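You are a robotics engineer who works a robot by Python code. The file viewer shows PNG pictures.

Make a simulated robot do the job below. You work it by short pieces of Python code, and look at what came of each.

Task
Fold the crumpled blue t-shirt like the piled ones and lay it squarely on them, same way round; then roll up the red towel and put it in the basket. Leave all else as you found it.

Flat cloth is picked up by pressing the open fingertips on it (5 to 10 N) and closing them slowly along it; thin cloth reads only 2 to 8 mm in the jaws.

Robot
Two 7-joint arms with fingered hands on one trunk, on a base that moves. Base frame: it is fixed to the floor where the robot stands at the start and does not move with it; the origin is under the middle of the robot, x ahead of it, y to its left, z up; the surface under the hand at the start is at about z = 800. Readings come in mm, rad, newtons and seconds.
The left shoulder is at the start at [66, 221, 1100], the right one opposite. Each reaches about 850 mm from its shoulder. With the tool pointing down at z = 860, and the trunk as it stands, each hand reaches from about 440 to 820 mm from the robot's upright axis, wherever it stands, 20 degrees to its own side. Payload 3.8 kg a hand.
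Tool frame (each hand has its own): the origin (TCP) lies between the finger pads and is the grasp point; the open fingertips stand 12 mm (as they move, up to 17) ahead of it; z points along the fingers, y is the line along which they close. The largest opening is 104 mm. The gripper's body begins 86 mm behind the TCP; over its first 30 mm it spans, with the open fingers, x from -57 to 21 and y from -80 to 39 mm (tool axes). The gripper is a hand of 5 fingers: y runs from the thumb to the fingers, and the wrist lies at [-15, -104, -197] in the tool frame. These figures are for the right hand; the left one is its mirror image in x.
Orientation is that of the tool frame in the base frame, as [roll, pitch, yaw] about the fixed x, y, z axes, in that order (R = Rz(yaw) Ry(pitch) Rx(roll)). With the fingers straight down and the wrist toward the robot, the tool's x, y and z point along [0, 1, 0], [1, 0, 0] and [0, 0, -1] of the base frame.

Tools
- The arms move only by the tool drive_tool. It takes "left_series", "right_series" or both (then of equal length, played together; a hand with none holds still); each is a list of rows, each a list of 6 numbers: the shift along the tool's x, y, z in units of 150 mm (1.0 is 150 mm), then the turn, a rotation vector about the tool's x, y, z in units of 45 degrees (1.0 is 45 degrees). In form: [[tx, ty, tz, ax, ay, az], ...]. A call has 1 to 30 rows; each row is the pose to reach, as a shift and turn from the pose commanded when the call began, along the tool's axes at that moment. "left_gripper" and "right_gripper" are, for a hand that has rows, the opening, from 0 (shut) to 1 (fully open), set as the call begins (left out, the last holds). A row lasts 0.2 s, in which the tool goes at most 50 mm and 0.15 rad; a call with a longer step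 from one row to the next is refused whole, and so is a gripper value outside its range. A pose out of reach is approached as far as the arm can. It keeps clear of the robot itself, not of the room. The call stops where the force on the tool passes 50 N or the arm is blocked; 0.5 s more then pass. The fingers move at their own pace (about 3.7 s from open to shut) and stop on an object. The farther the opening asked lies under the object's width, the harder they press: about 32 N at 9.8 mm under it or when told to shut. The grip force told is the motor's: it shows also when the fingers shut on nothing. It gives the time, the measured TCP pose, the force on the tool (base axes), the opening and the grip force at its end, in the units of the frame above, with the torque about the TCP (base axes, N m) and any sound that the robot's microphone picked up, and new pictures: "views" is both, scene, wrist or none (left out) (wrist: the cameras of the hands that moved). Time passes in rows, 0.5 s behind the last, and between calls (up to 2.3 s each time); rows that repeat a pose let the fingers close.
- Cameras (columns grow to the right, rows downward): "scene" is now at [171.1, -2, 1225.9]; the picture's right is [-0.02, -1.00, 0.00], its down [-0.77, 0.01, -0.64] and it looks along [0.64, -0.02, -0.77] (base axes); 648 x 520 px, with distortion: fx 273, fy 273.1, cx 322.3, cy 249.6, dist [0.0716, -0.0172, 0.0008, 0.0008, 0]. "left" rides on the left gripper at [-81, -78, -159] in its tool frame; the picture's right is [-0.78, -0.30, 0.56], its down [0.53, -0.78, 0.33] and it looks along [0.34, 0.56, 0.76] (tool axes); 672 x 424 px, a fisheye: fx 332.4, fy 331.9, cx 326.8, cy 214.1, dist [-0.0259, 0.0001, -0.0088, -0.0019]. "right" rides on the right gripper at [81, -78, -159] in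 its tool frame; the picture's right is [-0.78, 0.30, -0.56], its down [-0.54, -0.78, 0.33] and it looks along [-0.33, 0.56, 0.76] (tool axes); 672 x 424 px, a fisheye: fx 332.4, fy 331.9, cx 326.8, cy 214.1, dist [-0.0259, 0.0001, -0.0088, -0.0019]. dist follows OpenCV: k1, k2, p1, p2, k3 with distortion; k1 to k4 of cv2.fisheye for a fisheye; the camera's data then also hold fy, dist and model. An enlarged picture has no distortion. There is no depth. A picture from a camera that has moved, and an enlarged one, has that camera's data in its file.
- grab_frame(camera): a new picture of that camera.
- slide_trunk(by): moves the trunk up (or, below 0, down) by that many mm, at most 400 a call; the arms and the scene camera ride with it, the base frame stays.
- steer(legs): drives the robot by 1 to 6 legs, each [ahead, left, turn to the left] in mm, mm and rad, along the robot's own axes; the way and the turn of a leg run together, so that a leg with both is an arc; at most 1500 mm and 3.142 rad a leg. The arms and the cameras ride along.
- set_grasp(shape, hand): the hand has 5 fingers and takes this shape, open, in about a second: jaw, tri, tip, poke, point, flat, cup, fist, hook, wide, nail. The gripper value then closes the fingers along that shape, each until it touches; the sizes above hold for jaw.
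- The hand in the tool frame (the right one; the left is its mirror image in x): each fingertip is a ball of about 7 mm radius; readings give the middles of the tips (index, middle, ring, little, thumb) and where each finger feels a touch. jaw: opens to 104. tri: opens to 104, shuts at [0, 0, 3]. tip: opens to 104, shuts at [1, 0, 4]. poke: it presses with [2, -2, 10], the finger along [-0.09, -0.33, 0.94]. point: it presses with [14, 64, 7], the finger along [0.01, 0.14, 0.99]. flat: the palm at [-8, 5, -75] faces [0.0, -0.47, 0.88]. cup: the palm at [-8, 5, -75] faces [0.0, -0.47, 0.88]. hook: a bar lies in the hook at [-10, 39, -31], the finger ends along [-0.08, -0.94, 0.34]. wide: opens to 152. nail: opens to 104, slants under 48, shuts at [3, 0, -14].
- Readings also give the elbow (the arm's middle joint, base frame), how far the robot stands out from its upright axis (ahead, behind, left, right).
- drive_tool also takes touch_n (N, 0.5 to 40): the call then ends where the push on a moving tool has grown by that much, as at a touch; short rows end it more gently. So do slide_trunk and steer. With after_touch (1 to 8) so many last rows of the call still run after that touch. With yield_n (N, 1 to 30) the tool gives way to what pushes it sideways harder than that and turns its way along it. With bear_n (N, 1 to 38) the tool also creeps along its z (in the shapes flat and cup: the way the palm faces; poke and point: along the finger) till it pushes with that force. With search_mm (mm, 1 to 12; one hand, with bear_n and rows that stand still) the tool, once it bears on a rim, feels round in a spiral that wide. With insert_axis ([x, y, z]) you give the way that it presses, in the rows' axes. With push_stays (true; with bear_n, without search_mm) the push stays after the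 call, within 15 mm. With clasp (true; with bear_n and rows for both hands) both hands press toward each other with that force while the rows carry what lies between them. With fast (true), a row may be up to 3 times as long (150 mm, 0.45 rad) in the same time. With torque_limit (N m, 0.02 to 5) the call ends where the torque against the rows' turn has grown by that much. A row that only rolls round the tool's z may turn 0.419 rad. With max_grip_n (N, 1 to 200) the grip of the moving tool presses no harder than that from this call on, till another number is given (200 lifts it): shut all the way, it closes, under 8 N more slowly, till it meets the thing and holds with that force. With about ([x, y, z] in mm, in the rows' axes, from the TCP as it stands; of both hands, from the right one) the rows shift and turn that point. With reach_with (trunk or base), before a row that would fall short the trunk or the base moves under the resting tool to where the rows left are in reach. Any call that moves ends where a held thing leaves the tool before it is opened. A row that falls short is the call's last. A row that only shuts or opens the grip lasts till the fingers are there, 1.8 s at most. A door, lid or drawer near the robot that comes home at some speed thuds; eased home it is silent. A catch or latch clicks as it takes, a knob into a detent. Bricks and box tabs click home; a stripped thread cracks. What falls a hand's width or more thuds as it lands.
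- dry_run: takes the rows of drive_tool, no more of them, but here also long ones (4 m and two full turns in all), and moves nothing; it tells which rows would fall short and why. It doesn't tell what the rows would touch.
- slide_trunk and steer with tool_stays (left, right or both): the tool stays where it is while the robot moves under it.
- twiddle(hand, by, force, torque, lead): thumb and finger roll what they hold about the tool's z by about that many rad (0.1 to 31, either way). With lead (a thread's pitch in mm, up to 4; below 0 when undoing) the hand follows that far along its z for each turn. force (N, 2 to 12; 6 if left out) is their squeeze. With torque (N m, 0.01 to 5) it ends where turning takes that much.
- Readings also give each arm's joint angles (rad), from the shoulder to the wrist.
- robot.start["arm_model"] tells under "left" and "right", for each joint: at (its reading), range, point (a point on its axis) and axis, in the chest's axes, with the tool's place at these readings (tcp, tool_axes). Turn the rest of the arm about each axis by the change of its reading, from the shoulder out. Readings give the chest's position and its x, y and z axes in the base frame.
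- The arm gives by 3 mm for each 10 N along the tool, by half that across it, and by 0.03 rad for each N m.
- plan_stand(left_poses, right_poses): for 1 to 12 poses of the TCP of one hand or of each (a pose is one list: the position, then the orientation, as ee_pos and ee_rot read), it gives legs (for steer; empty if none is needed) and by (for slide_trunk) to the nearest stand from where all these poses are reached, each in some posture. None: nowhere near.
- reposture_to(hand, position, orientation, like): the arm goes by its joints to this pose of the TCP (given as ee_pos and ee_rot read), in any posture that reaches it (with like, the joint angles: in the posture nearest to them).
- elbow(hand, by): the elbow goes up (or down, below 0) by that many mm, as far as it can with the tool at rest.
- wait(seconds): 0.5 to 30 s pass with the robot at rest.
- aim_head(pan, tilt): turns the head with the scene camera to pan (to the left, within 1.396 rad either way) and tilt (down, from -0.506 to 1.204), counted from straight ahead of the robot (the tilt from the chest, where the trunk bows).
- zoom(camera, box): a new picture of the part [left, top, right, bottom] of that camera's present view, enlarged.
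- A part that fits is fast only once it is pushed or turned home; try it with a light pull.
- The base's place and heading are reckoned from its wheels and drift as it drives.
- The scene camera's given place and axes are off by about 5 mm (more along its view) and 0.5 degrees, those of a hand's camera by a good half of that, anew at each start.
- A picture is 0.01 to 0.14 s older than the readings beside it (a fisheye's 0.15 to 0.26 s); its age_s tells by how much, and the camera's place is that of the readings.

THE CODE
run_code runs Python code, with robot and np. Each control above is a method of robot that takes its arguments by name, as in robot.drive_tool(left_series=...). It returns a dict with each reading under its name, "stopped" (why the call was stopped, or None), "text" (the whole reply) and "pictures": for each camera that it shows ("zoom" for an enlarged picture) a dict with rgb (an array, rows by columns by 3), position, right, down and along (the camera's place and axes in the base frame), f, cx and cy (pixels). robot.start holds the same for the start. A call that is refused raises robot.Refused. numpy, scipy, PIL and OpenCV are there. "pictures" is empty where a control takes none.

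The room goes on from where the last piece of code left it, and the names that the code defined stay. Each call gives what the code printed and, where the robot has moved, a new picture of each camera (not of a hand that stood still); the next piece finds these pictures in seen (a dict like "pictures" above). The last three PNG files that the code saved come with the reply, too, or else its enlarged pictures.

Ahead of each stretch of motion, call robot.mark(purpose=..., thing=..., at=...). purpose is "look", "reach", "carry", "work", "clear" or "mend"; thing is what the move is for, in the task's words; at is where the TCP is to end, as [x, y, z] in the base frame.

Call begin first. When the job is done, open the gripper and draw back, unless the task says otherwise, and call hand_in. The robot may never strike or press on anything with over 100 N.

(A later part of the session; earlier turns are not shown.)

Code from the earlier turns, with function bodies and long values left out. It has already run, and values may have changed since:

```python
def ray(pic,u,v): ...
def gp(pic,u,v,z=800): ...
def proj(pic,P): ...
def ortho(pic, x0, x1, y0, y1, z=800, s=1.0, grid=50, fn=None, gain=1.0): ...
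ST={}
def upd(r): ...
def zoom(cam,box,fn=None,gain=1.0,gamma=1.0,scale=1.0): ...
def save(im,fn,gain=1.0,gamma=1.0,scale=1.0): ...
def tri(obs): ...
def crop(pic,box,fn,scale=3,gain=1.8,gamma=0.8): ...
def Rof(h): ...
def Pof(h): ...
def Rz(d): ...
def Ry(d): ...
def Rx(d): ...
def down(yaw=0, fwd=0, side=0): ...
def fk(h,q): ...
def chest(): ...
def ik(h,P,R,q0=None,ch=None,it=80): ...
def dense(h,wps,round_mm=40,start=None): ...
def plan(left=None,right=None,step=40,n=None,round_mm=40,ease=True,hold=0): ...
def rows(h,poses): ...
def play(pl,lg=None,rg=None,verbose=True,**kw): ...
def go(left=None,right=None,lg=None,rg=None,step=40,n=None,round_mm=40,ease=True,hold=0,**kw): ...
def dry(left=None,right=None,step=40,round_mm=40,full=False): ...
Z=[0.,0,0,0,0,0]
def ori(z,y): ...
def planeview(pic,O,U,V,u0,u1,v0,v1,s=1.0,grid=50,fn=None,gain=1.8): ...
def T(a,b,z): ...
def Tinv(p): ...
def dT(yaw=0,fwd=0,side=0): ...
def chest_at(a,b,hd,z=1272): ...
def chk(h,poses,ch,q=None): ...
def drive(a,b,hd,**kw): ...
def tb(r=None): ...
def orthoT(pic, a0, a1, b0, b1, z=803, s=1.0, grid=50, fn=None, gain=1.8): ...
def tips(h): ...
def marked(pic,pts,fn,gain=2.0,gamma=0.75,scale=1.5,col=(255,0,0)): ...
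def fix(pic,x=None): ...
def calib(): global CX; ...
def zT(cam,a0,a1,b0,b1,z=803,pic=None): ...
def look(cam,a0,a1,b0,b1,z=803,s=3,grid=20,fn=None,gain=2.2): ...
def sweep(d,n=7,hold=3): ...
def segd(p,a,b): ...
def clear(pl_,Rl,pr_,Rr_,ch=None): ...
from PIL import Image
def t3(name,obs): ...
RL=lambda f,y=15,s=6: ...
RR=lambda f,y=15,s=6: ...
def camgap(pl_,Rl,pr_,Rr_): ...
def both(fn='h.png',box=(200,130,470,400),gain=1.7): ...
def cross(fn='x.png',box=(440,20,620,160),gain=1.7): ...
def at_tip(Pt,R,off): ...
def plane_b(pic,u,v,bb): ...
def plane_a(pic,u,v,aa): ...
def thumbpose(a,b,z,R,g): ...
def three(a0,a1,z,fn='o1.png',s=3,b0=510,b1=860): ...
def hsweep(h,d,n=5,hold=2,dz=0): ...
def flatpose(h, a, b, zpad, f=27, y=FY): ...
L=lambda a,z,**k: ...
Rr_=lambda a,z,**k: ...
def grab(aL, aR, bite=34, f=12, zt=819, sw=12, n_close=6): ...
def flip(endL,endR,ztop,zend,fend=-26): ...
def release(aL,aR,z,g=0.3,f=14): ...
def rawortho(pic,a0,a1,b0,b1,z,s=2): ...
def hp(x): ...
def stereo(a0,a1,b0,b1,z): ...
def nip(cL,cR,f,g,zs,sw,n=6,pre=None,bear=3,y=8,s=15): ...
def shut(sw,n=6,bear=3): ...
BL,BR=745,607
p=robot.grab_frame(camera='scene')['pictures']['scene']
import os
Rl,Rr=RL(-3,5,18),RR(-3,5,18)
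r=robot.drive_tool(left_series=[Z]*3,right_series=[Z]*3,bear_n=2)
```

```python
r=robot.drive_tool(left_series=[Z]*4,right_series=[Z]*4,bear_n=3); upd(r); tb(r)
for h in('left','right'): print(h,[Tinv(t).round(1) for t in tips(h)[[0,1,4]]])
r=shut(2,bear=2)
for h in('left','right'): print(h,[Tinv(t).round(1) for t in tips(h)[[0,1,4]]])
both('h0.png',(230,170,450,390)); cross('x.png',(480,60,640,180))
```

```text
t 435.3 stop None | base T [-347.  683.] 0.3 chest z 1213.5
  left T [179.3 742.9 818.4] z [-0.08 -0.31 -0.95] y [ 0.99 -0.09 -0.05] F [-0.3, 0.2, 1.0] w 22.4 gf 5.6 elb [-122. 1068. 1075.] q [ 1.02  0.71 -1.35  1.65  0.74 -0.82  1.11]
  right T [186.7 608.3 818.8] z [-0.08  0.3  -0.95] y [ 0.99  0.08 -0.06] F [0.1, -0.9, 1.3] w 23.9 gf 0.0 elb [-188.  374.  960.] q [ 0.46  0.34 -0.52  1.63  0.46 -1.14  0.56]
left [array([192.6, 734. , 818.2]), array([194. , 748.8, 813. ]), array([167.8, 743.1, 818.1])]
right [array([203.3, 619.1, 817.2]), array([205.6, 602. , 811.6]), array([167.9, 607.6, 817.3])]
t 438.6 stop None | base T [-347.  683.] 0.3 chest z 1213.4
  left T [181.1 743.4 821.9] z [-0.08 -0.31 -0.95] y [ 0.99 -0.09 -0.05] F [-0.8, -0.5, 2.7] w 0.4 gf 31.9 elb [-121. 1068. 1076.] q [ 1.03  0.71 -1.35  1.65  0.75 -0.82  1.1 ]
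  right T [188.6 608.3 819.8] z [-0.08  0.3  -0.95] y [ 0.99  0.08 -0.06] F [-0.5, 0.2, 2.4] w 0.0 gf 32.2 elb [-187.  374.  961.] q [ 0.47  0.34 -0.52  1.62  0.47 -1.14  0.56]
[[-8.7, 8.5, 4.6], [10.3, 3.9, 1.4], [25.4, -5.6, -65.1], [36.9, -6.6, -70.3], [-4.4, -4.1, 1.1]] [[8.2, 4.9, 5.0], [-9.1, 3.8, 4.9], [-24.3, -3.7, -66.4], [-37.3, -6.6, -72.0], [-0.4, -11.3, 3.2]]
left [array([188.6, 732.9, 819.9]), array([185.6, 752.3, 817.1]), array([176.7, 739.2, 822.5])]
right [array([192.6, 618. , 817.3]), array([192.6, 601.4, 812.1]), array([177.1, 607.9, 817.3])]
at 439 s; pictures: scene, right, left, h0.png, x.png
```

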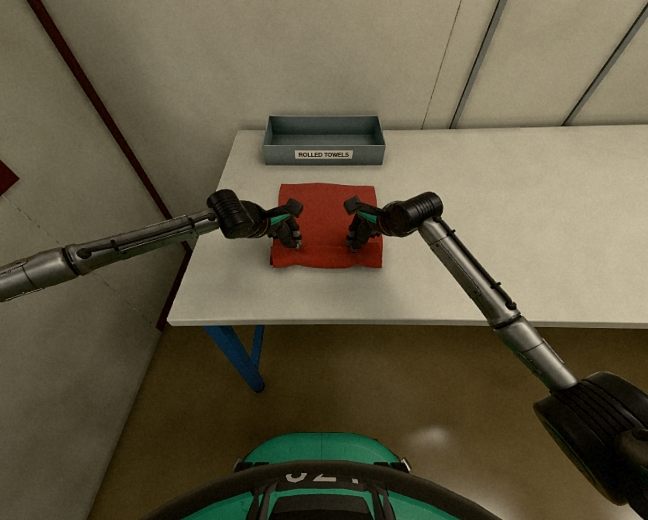

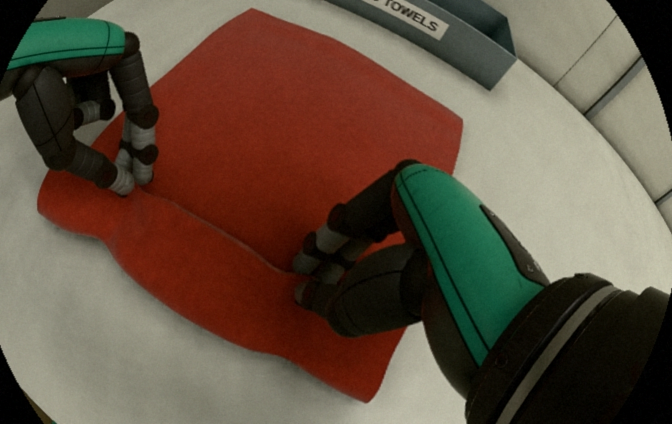

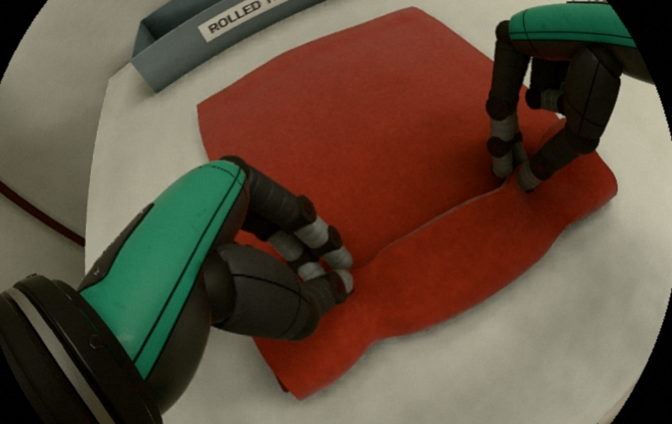

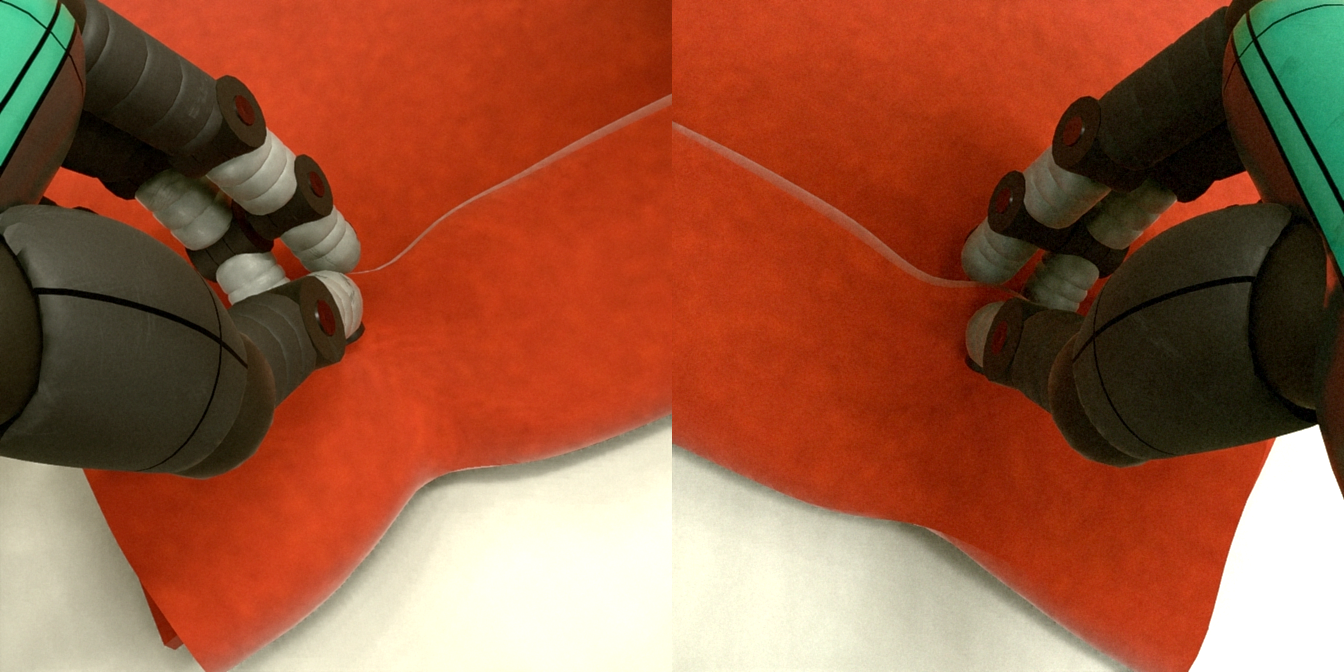

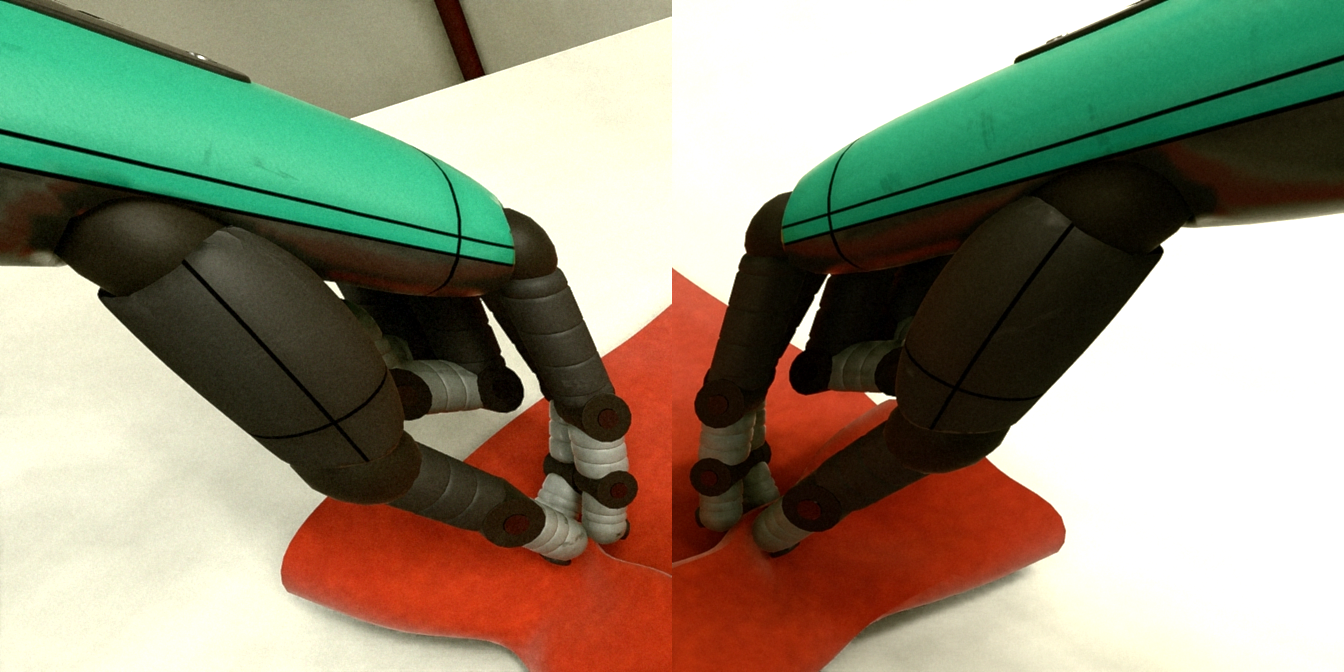

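```python
robot.mark(purpose='mend',thing='red towel',at=T(160,608,880).tolist())
wl=[(T(178,743.4,845),RL(-3,5,18)),(T(168,743.4,870),RL(0,5,18)),(T(153,743.4,882),RL(4,5,18))]
wr=[(T(185,608.3,845),RR(-3,5,18)),(T(175,608.3,870),RR(0,5,18)),(T(160,608.3,882),RR(4,5,18))]
r=go(left=wl,right=wr,step=16,round_mm=8,verbose=False); tb(r)
both('h0.png',(200,130,470,400)); cross('x.png',(440,20,640,200))
p=zoom('scene',[250,190,400,290])
Image.fromarray(np.clip(p['rgb']*1.6,0,255).astype(np.uint8)).save('s.png')
```

```text
t 440.2 stop stopped in row 6 (left hand): the held thing left the tool; the commanded pose is now the measured one | base T [-347.  683.] 0.3 chest z 1213.4
  left T [160.1 744.  876.2] z [ 0.01 -0.31 -0.95] y [ 1.   -0.09  0.04] F [0.0, 0.2, 0.0] w 0.0 gf 23.5 elb [-137. 1093. 1088.] q [ 1.02  0.82 -1.3   1.89  0.64 -0.92  1.22]
  right T [166.7 608.3 875.7] z [ 0.01  0.32 -0.95] y [1.   0.09 0.04] F [0.3, 0.1, -0.7] w 0.0 gf 32.1 elb [-206.  356.  958.] q [ 0.4   0.4  -0.48  1.88  0.43 -1.2   0.62]
at 440 s; pictures: scene, right, left, h0.png, x.png, s.png
```

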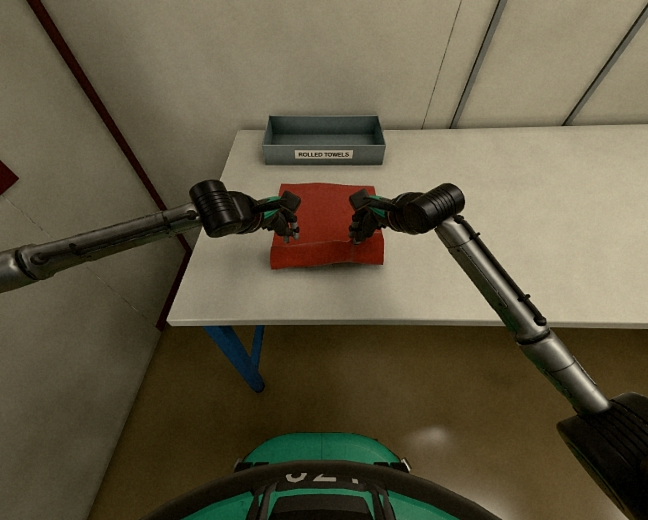

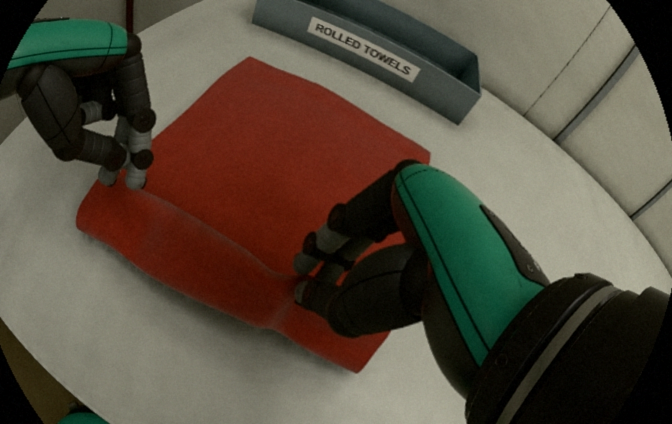

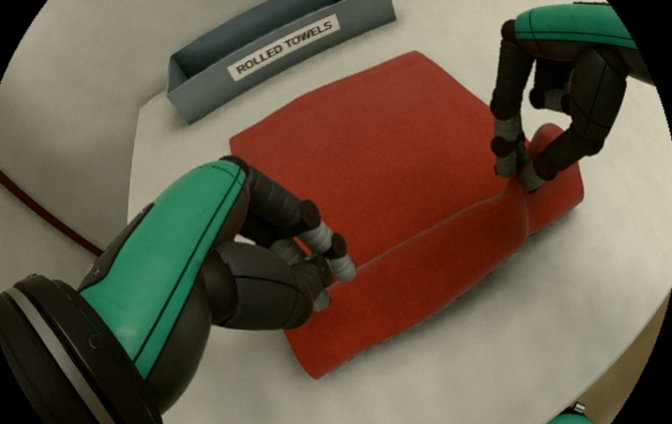

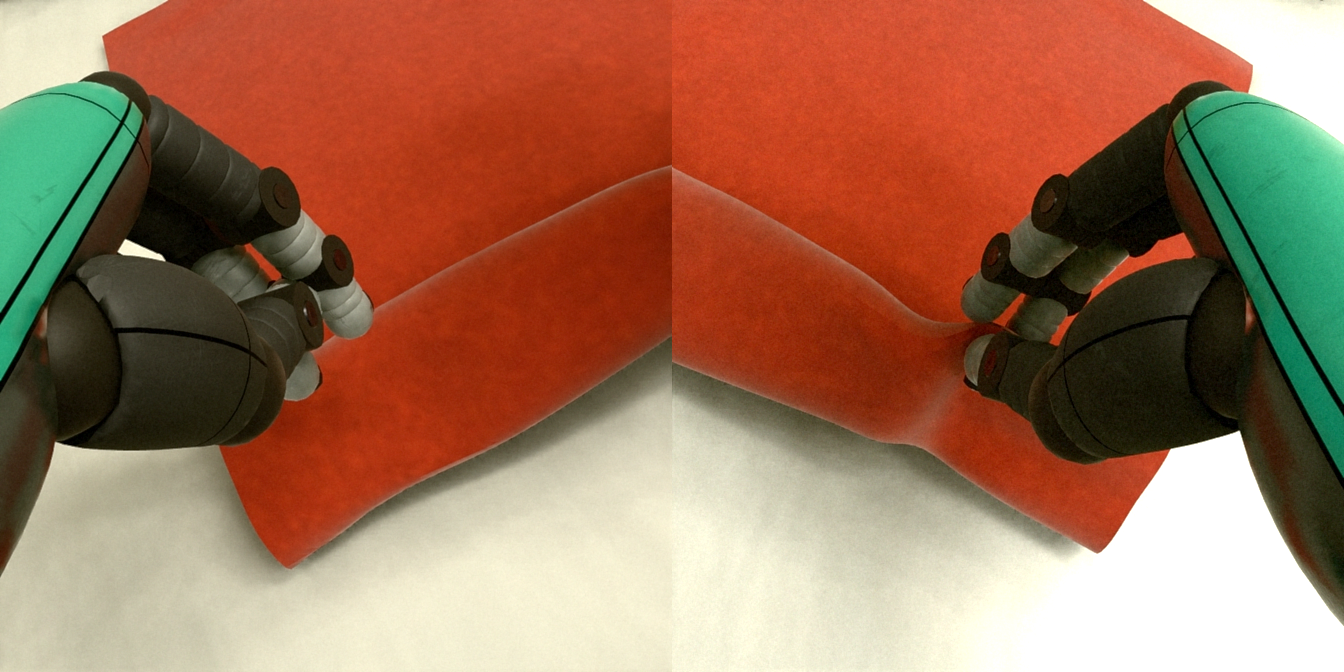

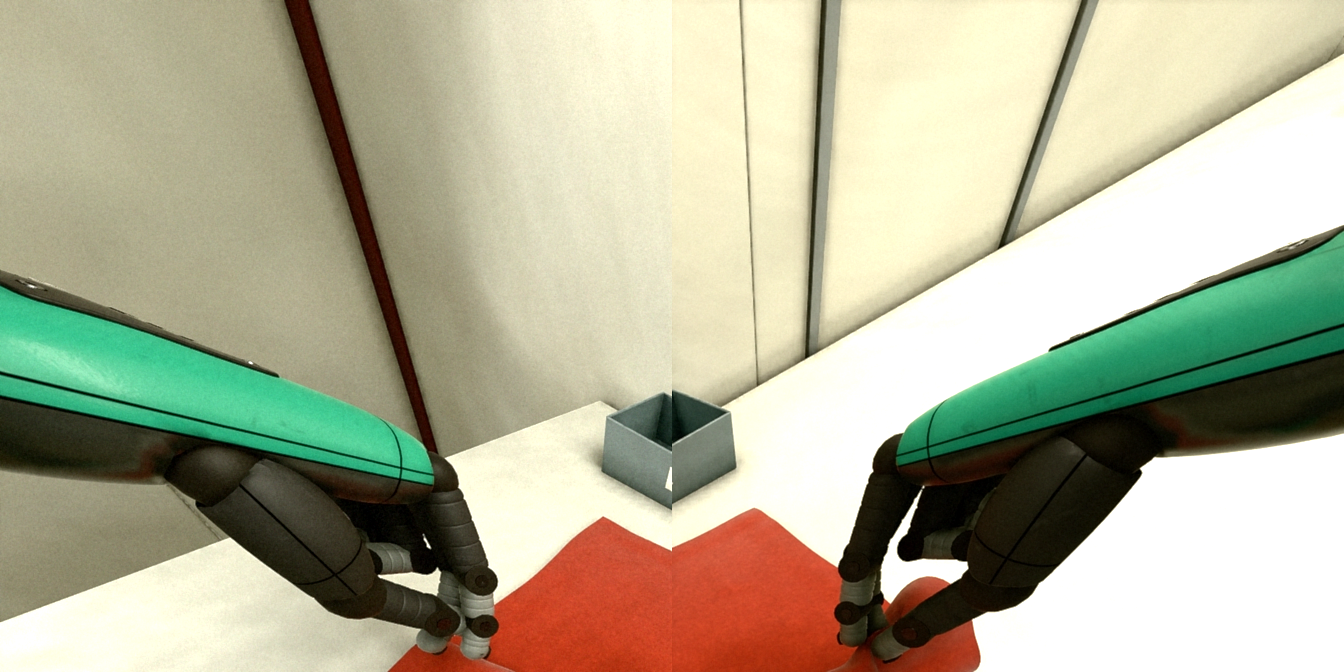

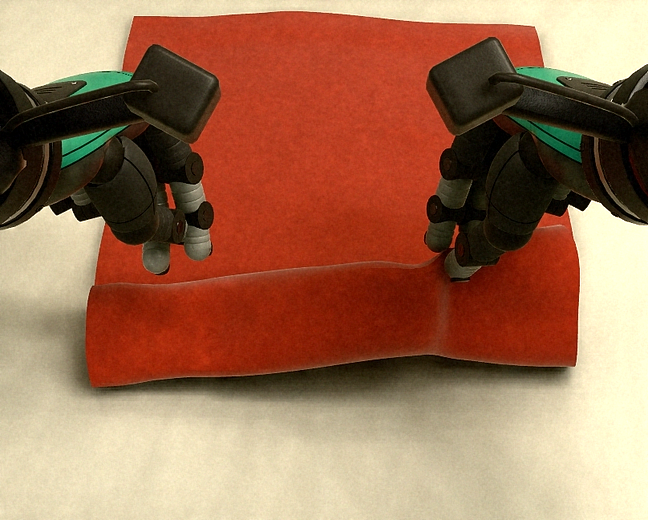

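```python
three(80,260,845,fn='o2.png')
for z in (830,845,860):
    print(z,[stereo(a,a+20,b,b+30,z) for a,b in[(145,720),(145,690),(145,660),(165,690),(130,720)]])
print(ST['left_fingertips'],ST['right_fingertips'])
```

```text
830 [(0.72, 5.5, 5.0), (0.55, 5.5, 11.0), (0.58, 5.0, 17.0), (0.55, 5.0, -5.0), (0.85, 5.5, 2.5)]
845 [(0.8, 4.0, 21.0), (0.57, 5.5, 5.0), (0.59, 5.0, 11.0), (0.81, 5.5, -11.5), (0.82, 5.5, -4.0)]
860 [(0.61, 5.0, -7.0), (0.53, 5.5, -2.0), (0.45, 3.5, -20.0), (0.95, 5.5, -17.5), (0.68, 5.5, -10.0)]
[[-7.7, 1.7, 1.5], [9.9, -8.0, -3.6], [25.2, -4.3, -64.1], [37.2, -5.7, -71.3], [-0.2, 11.1, -4.7]] [[8.2, 4.9, 5.0], [-9.1, 3.8, 4.9], [-24.3, -3.7, -66.4], [-37.3, -6.6, -72.0], [-0.4, -11.3, 3.2]]
at 440 s; pictures: o2.png
```

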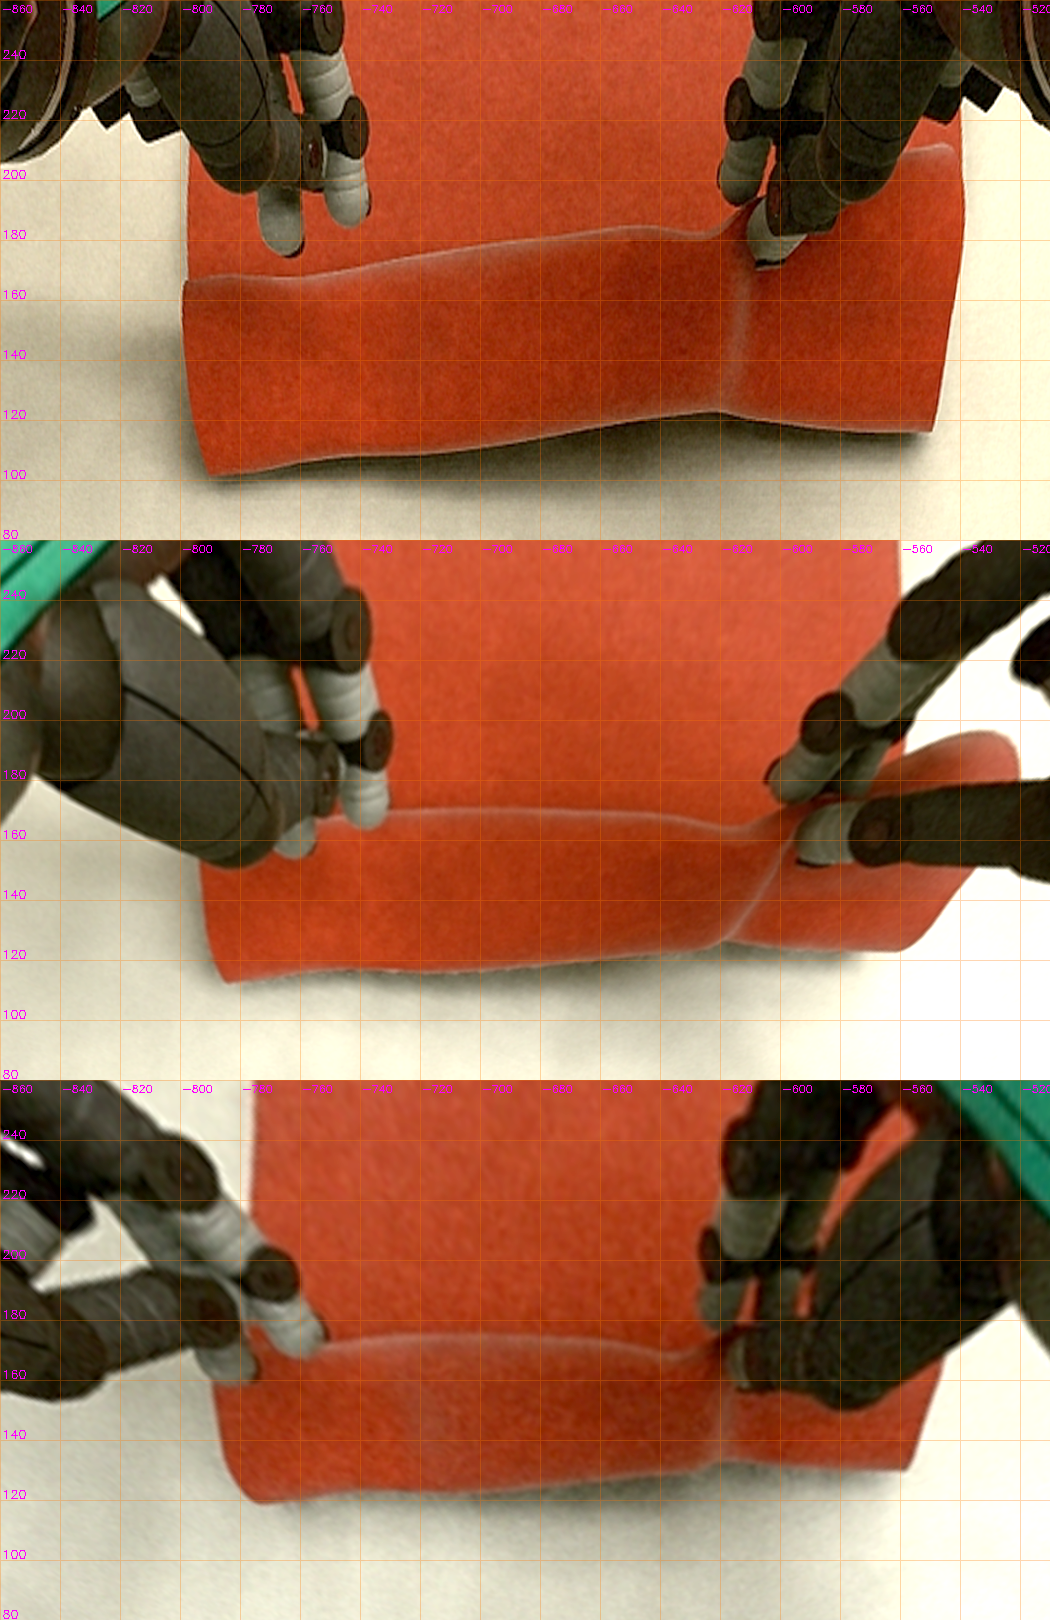

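```python
robot.mark(purpose='mend',thing='red towel',at=T(172,744,822).tolist())
Rl=RL(0,6,15)
pl=plan([(T(170,744,858),Rl),(T(173,744,840),Rl),(T(173,744,824),Rl)],None,9,round_mm=6)
print(len(pl['left']),min(round(camgap(a[0],a[1],Pof('right'),Rof('right'))) for a in pl['left']))
r=play(pl,lg=0.30,verbose=False); tb(r)
for h in('left',): print(h,[Tinv(t).round(1) for t in tips(h)[[0,1,4]]],ST['left_fingertips'])
both('h0.png',(230,170,450,390)); three(100,240,820,fn='o2.png')
```

```text
9 90
t 442.6 stop None | base T [-347.  683.] 0.3 chest z 1213.4
  left T [173.1 744.2 824.2] z [-0.02 -0.25 -0.97] y [ 0.99 -0.1   0.  ] F [0.1, 0.1, 0.2] w 29.6 gf 0.0 elb [-128. 1072. 1071.] q [ 0.99  0.73 -1.34  1.73  0.61 -0.87  1.15]
  right T [166.7 608.5 875.8] z [ 0.01  0.31 -0.95] y [1.   0.09 0.04] F [-0.5, -0.2, -0.4] w 0.0 gf 31.8 elb [-206.  356.  958.] q [ 0.4   0.4  -0.48  1.88  0.43 -1.2   0.62]
left [array([194.5, 732.7, 822.8]), array([197. , 748.7, 818.4]), array([148.4, 745.1, 821.4])] [[-8.6, 22.5, 3.8], [8.2, 23.3, 3.9], [24.9, -6.7, -55.1], [36.9, -8.6, -62.0], [-0.9, -24.6, 3.0]]
at 443 s; pictures: scene, left, h0.png, o2.png
```

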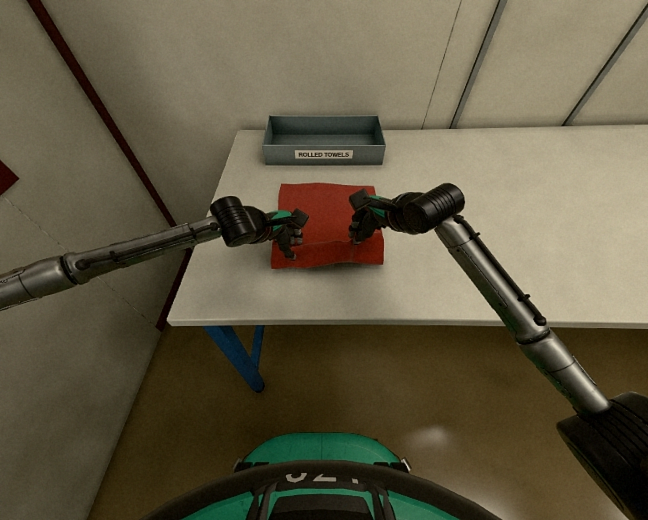

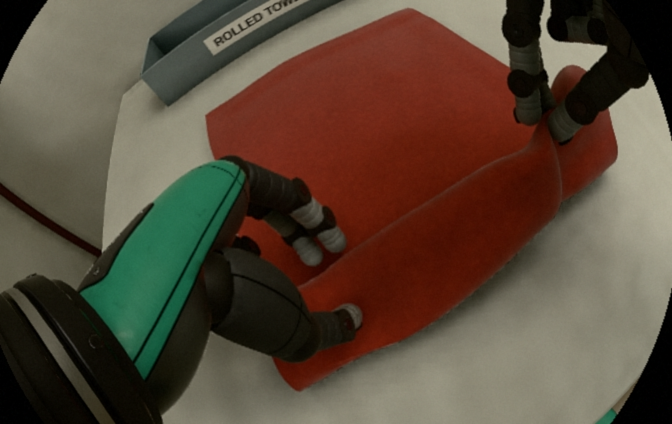

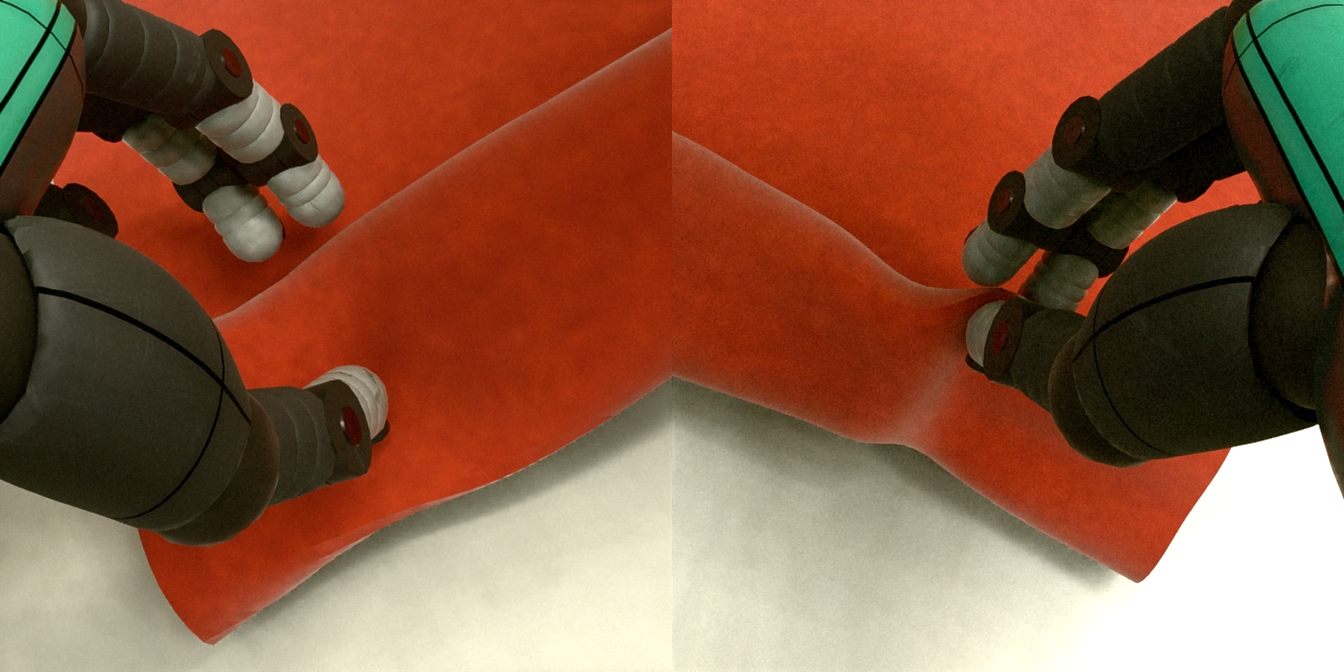

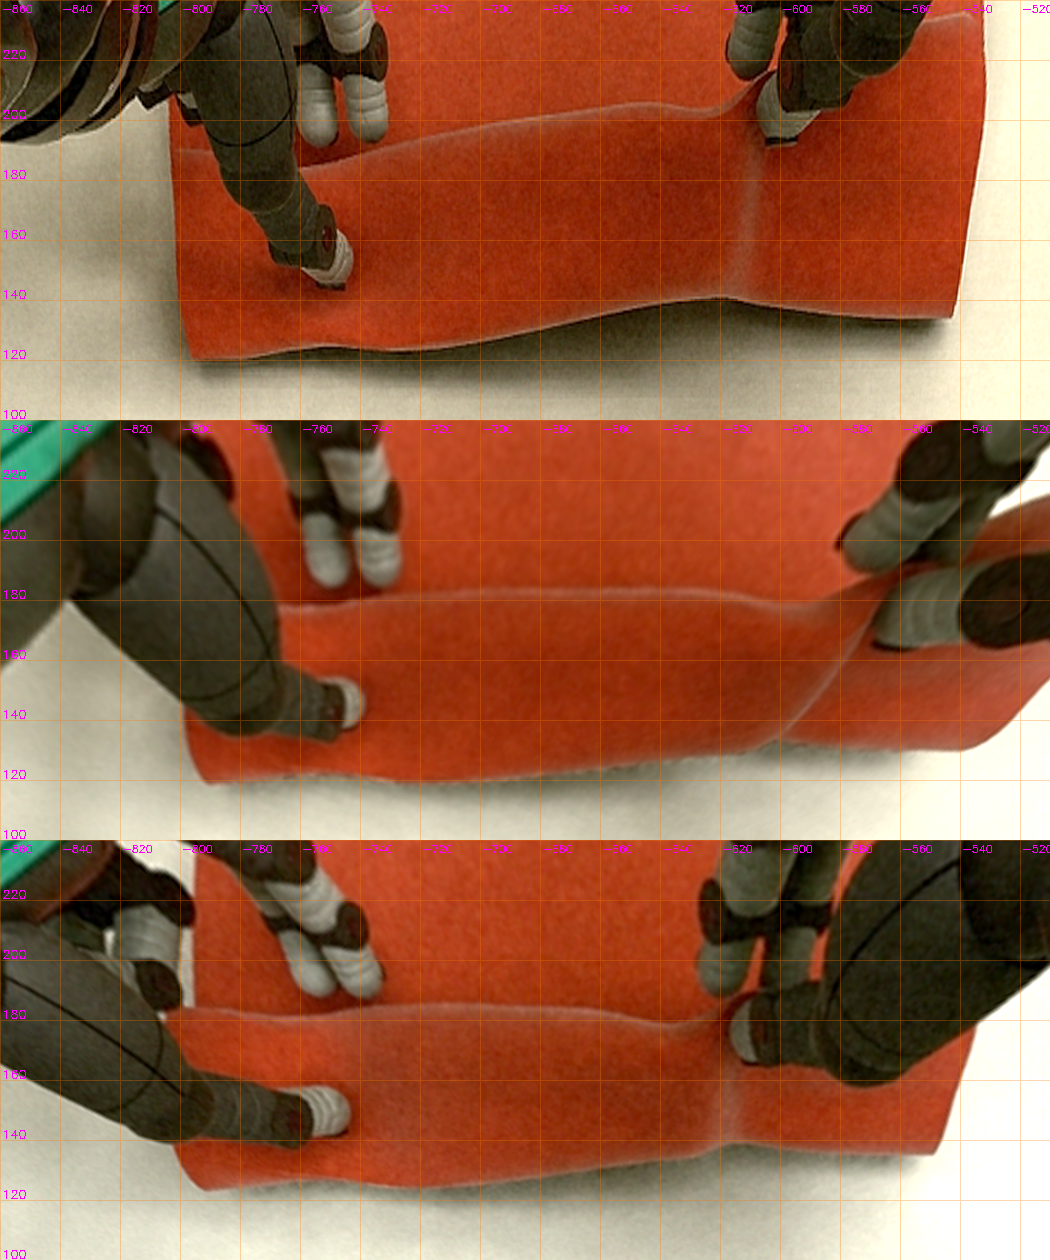

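```python
r=go(left=[(T(172,744,818.5),RL(0,6,15))],n=2,verbose=False); tb(r)
print([Tinv(t).round(1) for t in tips('left')[[0,1,4]]])
r=robot.drive_tool(left_series=hsweep('left',-1,7,2),left_gripper=0,max_grip_n=16); upd(r); tb(r)
print([Tinv(t).round(1) for t in tips('left')[[0,1,4]]],ST['left_fingertips'])
both('h0.png',(230,170,450,390)); p=zoom('right',[60,120,220,260]); Image.fromarray(np.clip(p['rgb']*1.7,0,255).astype(np.uint8)).save('x.png')
```

```text
t 443.5 stop None | base T [-347.  683.] 0.3 chest z 1213.4
  left T [172.2 744.  819.3] z [-0.03 -0.26 -0.97] y [ 0.99 -0.11 -0.  ] F [-0.2, 0.3, 1.7] w 32.7 gf 0.1 elb [-128. 1071. 1069.] q [ 0.99  0.72 -1.34  1.71  0.62 -0.85  1.14]
  right T [166.6 608.5 875.8] z [ 0.01  0.31 -0.95] y [1.   0.09 0.04] F [-0.1, 0.0, -0.4] w 0.0 gf 31.7 elb [-206.  356.  958.] q [ 0.4   0.4  -0.48  1.88  0.43 -1.2   0.62]
[array([193.5, 732.3, 817.8]), array([196. , 748.4, 813.3]), array([149.7, 745.2, 816. ])]
t 446.8 stop None | base T [-347.  683.] 0.3 chest z 1213.4
  left T [171.  743.7 819.6] z [-0.03 -0.26 -0.97] y [ 0.99 -0.11 -0.  ] F [0.3, -0.1, 3.0] w 0.0 gf 16.1 elb [-129. 1072. 1069.] q [ 0.98  0.73 -1.34  1.72  0.62 -0.85  1.14]
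  right T [166.5 608.4 875.8] z [ 0.01  0.32 -0.95] y [1.   0.09 0.04] F [-0.3, -0.1, -0.2] w 0.0 gf 31.8 elb [-206.  356.  958.] q [ 0.4   0.4  -0.48  1.88  0.43 -1.2   0.62]
[array([172.5, 731.7, 818. ]), array([176.1, 750.6, 812.6]), array([158.3, 742. , 816.3])] [[-11.0, 2.7, 4.6], [8.9, 4.3, 4.8], [25.8, -3.3, -66.2], [36.8, -5.2, -69.6], [-2.1, -12.5, 4.0]]
at 447 s; pictures: scene, left, h0.png, x.png
```

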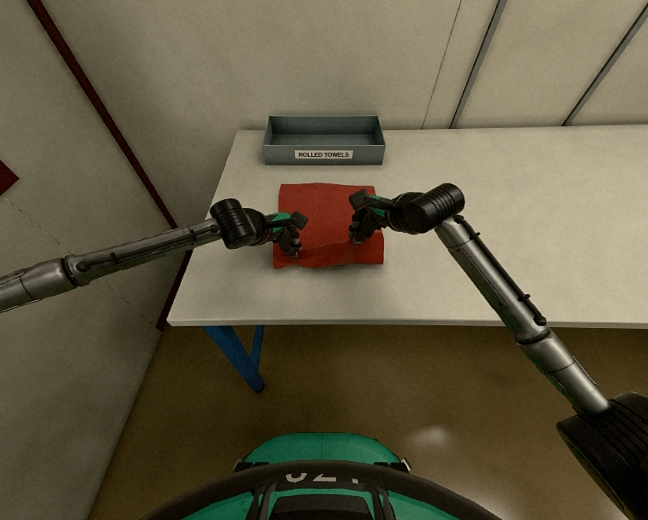

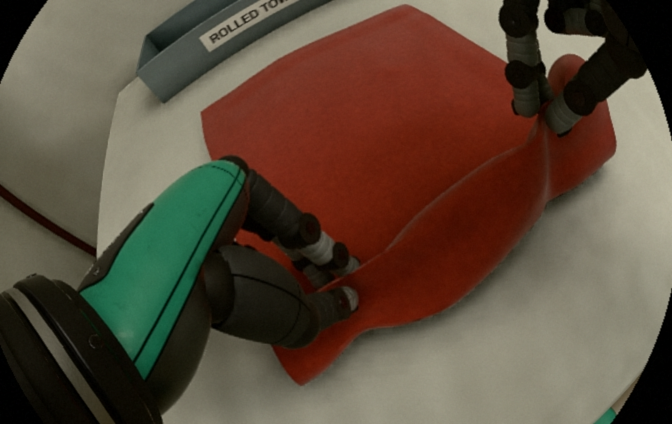

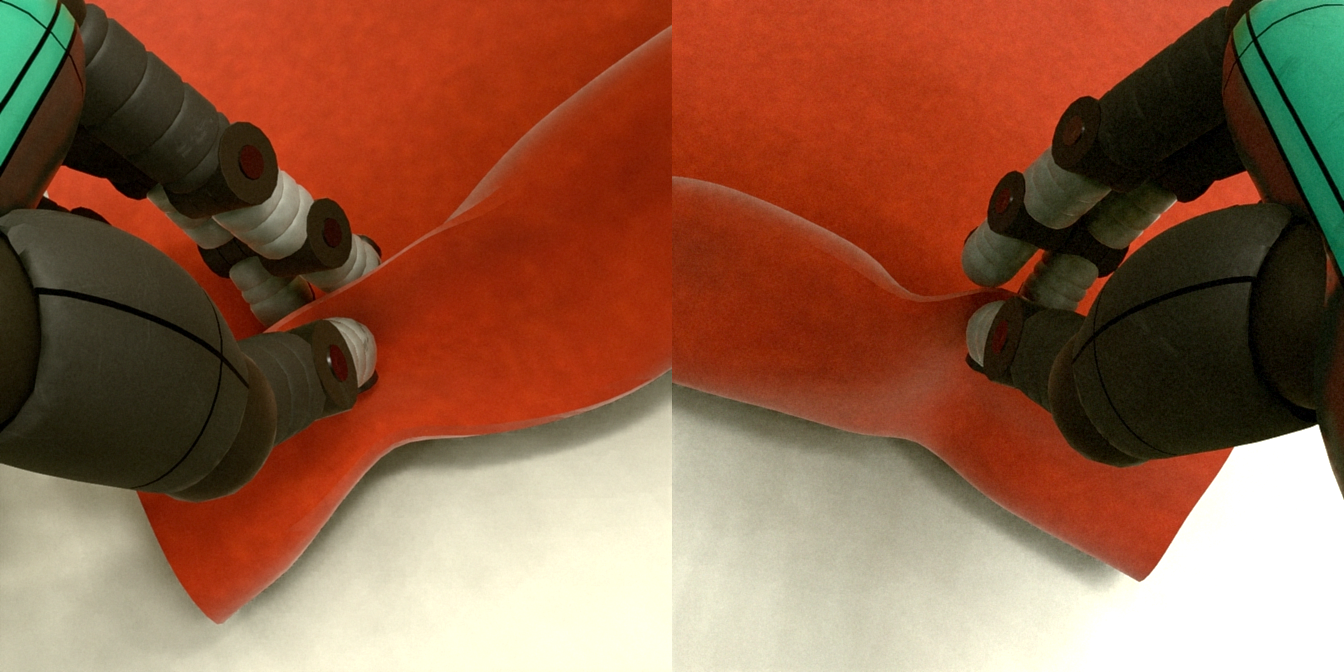

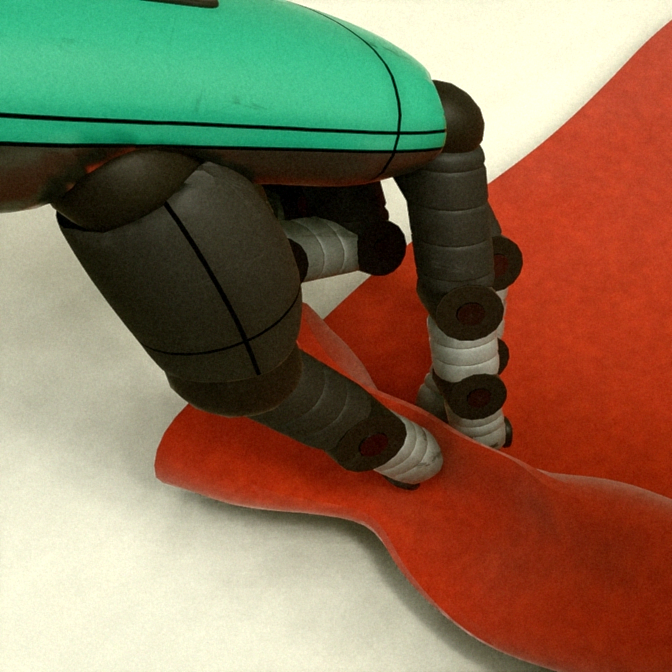

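```python
robot.mark(purpose='mend',thing='red towel',at=T(152,744,880).tolist())
wl=[(T(169,744,845),RL(0,6,16)),(T(162,744,868),RL(2,5,17)),(T(152,744,880),RL(4,5,18))]
wr=[(T(165,608.4,877),RR(1,5,18)),(T(161,608.4,880),RR(3,5,18)),(T(156,608.4,883),RR(4,5,18))]
r=go(left=wl,right=wr,step=14,round_mm=8,verbose=False); tb(r)
both('h0.png',(200,130,470,400)); cross('x.png',(480,100,654,260))
p=zoom('scene',[250,190,400,290])
Image.fromarray(np.clip(p['rgb']*1.6,0,255).astype(np.uint8)).save('s.png')
```

```text
t 448.6 stop None | base T [-347.  683.] 0.3 chest z 1213.3
  left T [151.6 744.3 878.8] z [ 0.04 -0.31 -0.95] y [ 0.99 -0.09  0.07] F [0.3, 0.4, -0.4] w 0.0 gf 15.8 elb [-144. 1099. 1087.] q [ 1.    0.85 -1.3   1.95  0.58 -0.91  1.25]
  right T [156.4 608.2 883.1] z [ 0.04  0.32 -0.95] y [0.99 0.09 0.07] F [0.1, -0.2, -0.8] w 0.0 gf 32.2 elb [-215.  351.  956.] q [ 0.36  0.42 -0.48  1.94  0.4  -1.2   0.64]
at 449 s; pictures: scene, right, left, h0.png, x.png, s.png
```

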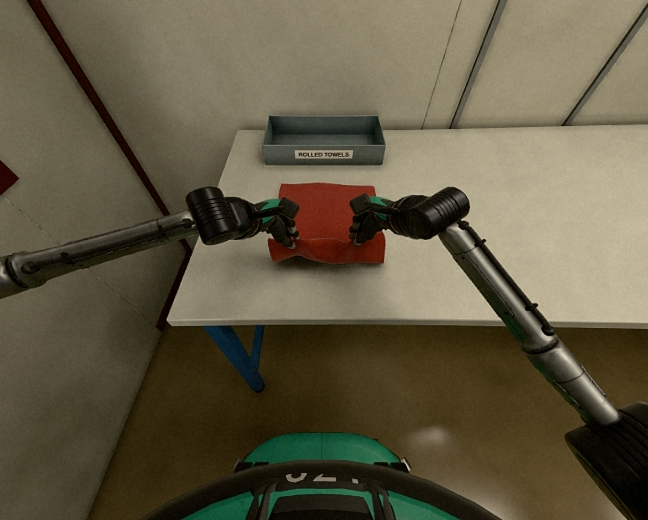

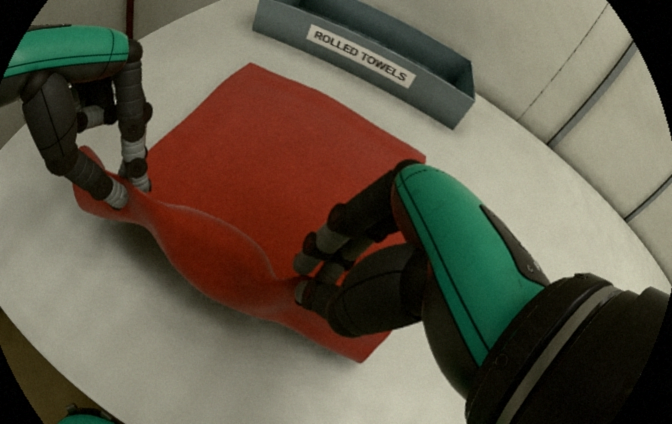

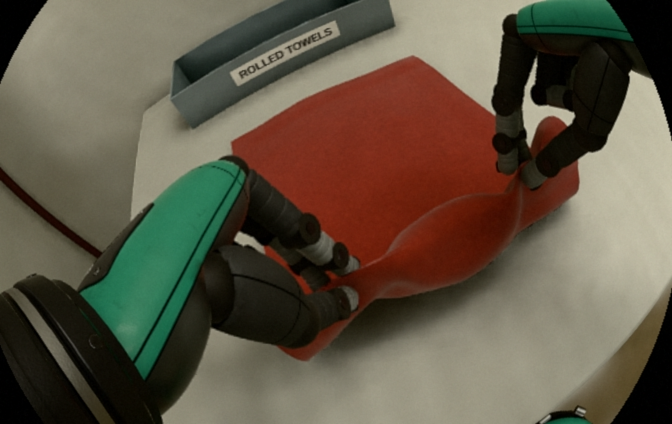

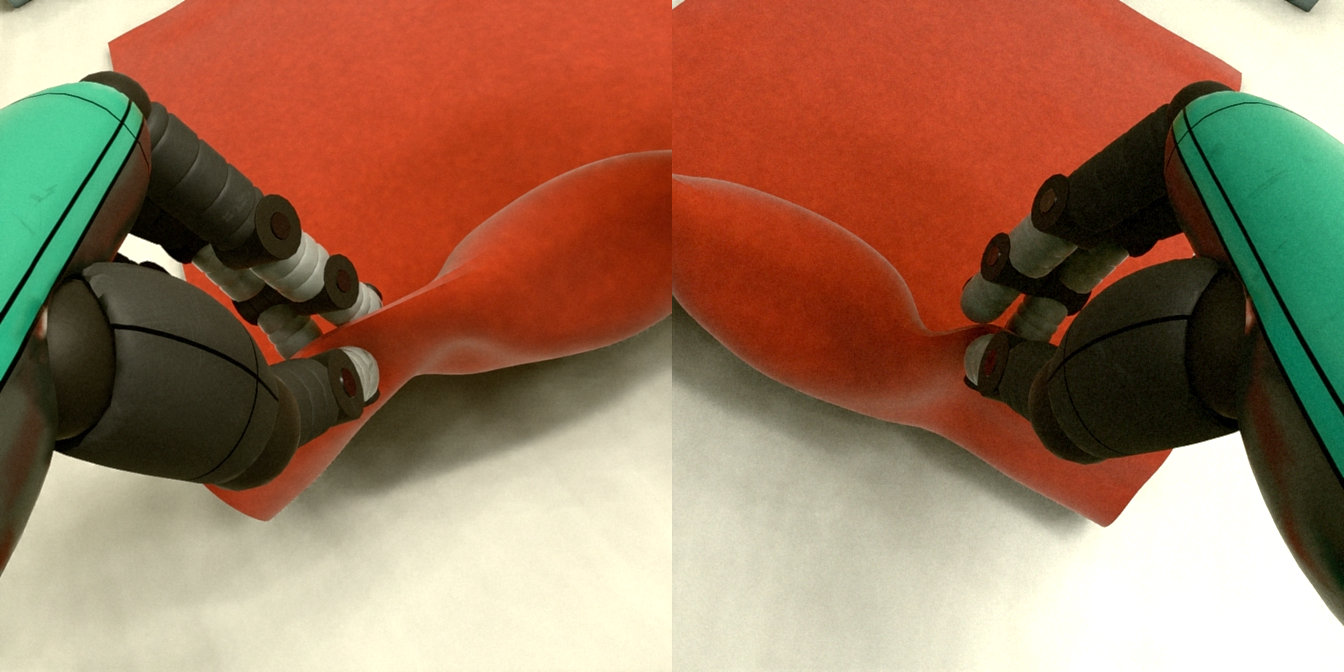

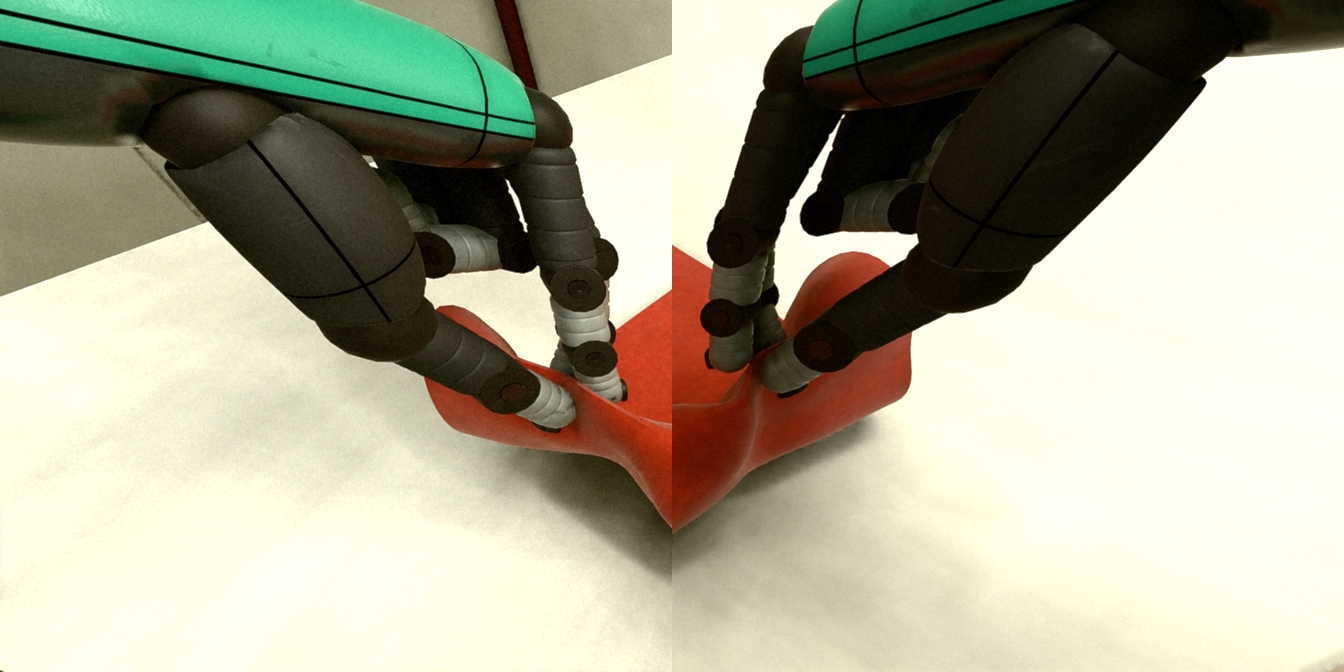

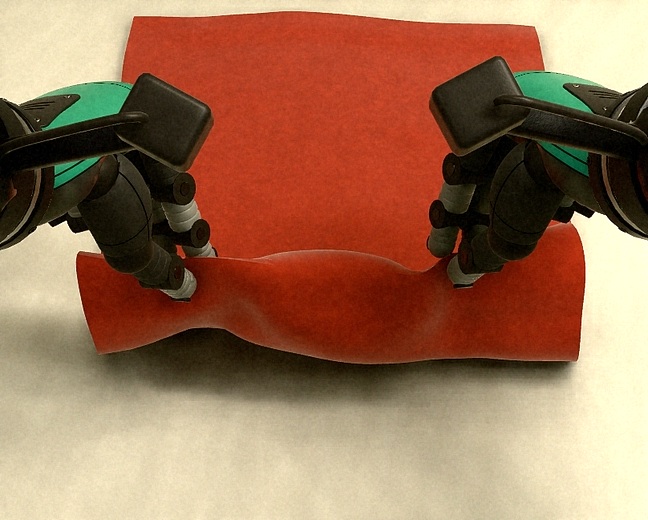

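```python
W=[(130,880,8,747,607),(114,864,13,750,606),(100,844,17,751,605.5),(86,826,20,751,605.5)]
wl=[(T(a-2,bl,z-2),RL(f,6,17)) for a,z,f,bl,br in W]; wr=[(T(a,br,z),RR(f,6,17)) for a,z,f,bl,br in W]
d=dry(wl,wr,25); print(d['text'][:600])
pl=plan(wl,wr,15,round_mm=8); print(len(pl['left']),min(round(camgap(a[0],a[1],b[0],b[1])) for a,b in zip(pl['left'],pl['right'])))
```

```text
dry 7 rows: every row is in reach
left fingertips at the last pose, as now bent (base frame): [[326.0, 343.0, 824.0], [332.0, 362.0, 818.0], [304.0, 400.0, 875.0], [304.0, 412.0, 875.0], [314.0, 352.0, 817.0]]
right fingertips at the last pose, as now bent (base frame): [[338.0, 220.0, 826.0], [342.0, 203.0, 820.0], [319.0, 163.0, 877.0], [318.0, 150.0, 877.0], [325.0, 209.0, 819.0]]
every row is in reach
left fingertips at the last pose, as now bent (base frame): [[326.0, 343.0, 824.0], [332.0, 362.0, 818.0], [304.0, 400.0, 875.0], [304.0, 412.0, 875.0], [314.0, 352.0, 817.0]]
right fingertips at the last pose, as now bent (base frame): [[338.0, 220.0, 826.0], [342.0, 203.0, 820.0], [319.0, 163.0, 877.0], [318.0, 150.0, 877.0], [325.0, 209.0, 819.0]]
9 97
at 449 s; pictures: scene
```

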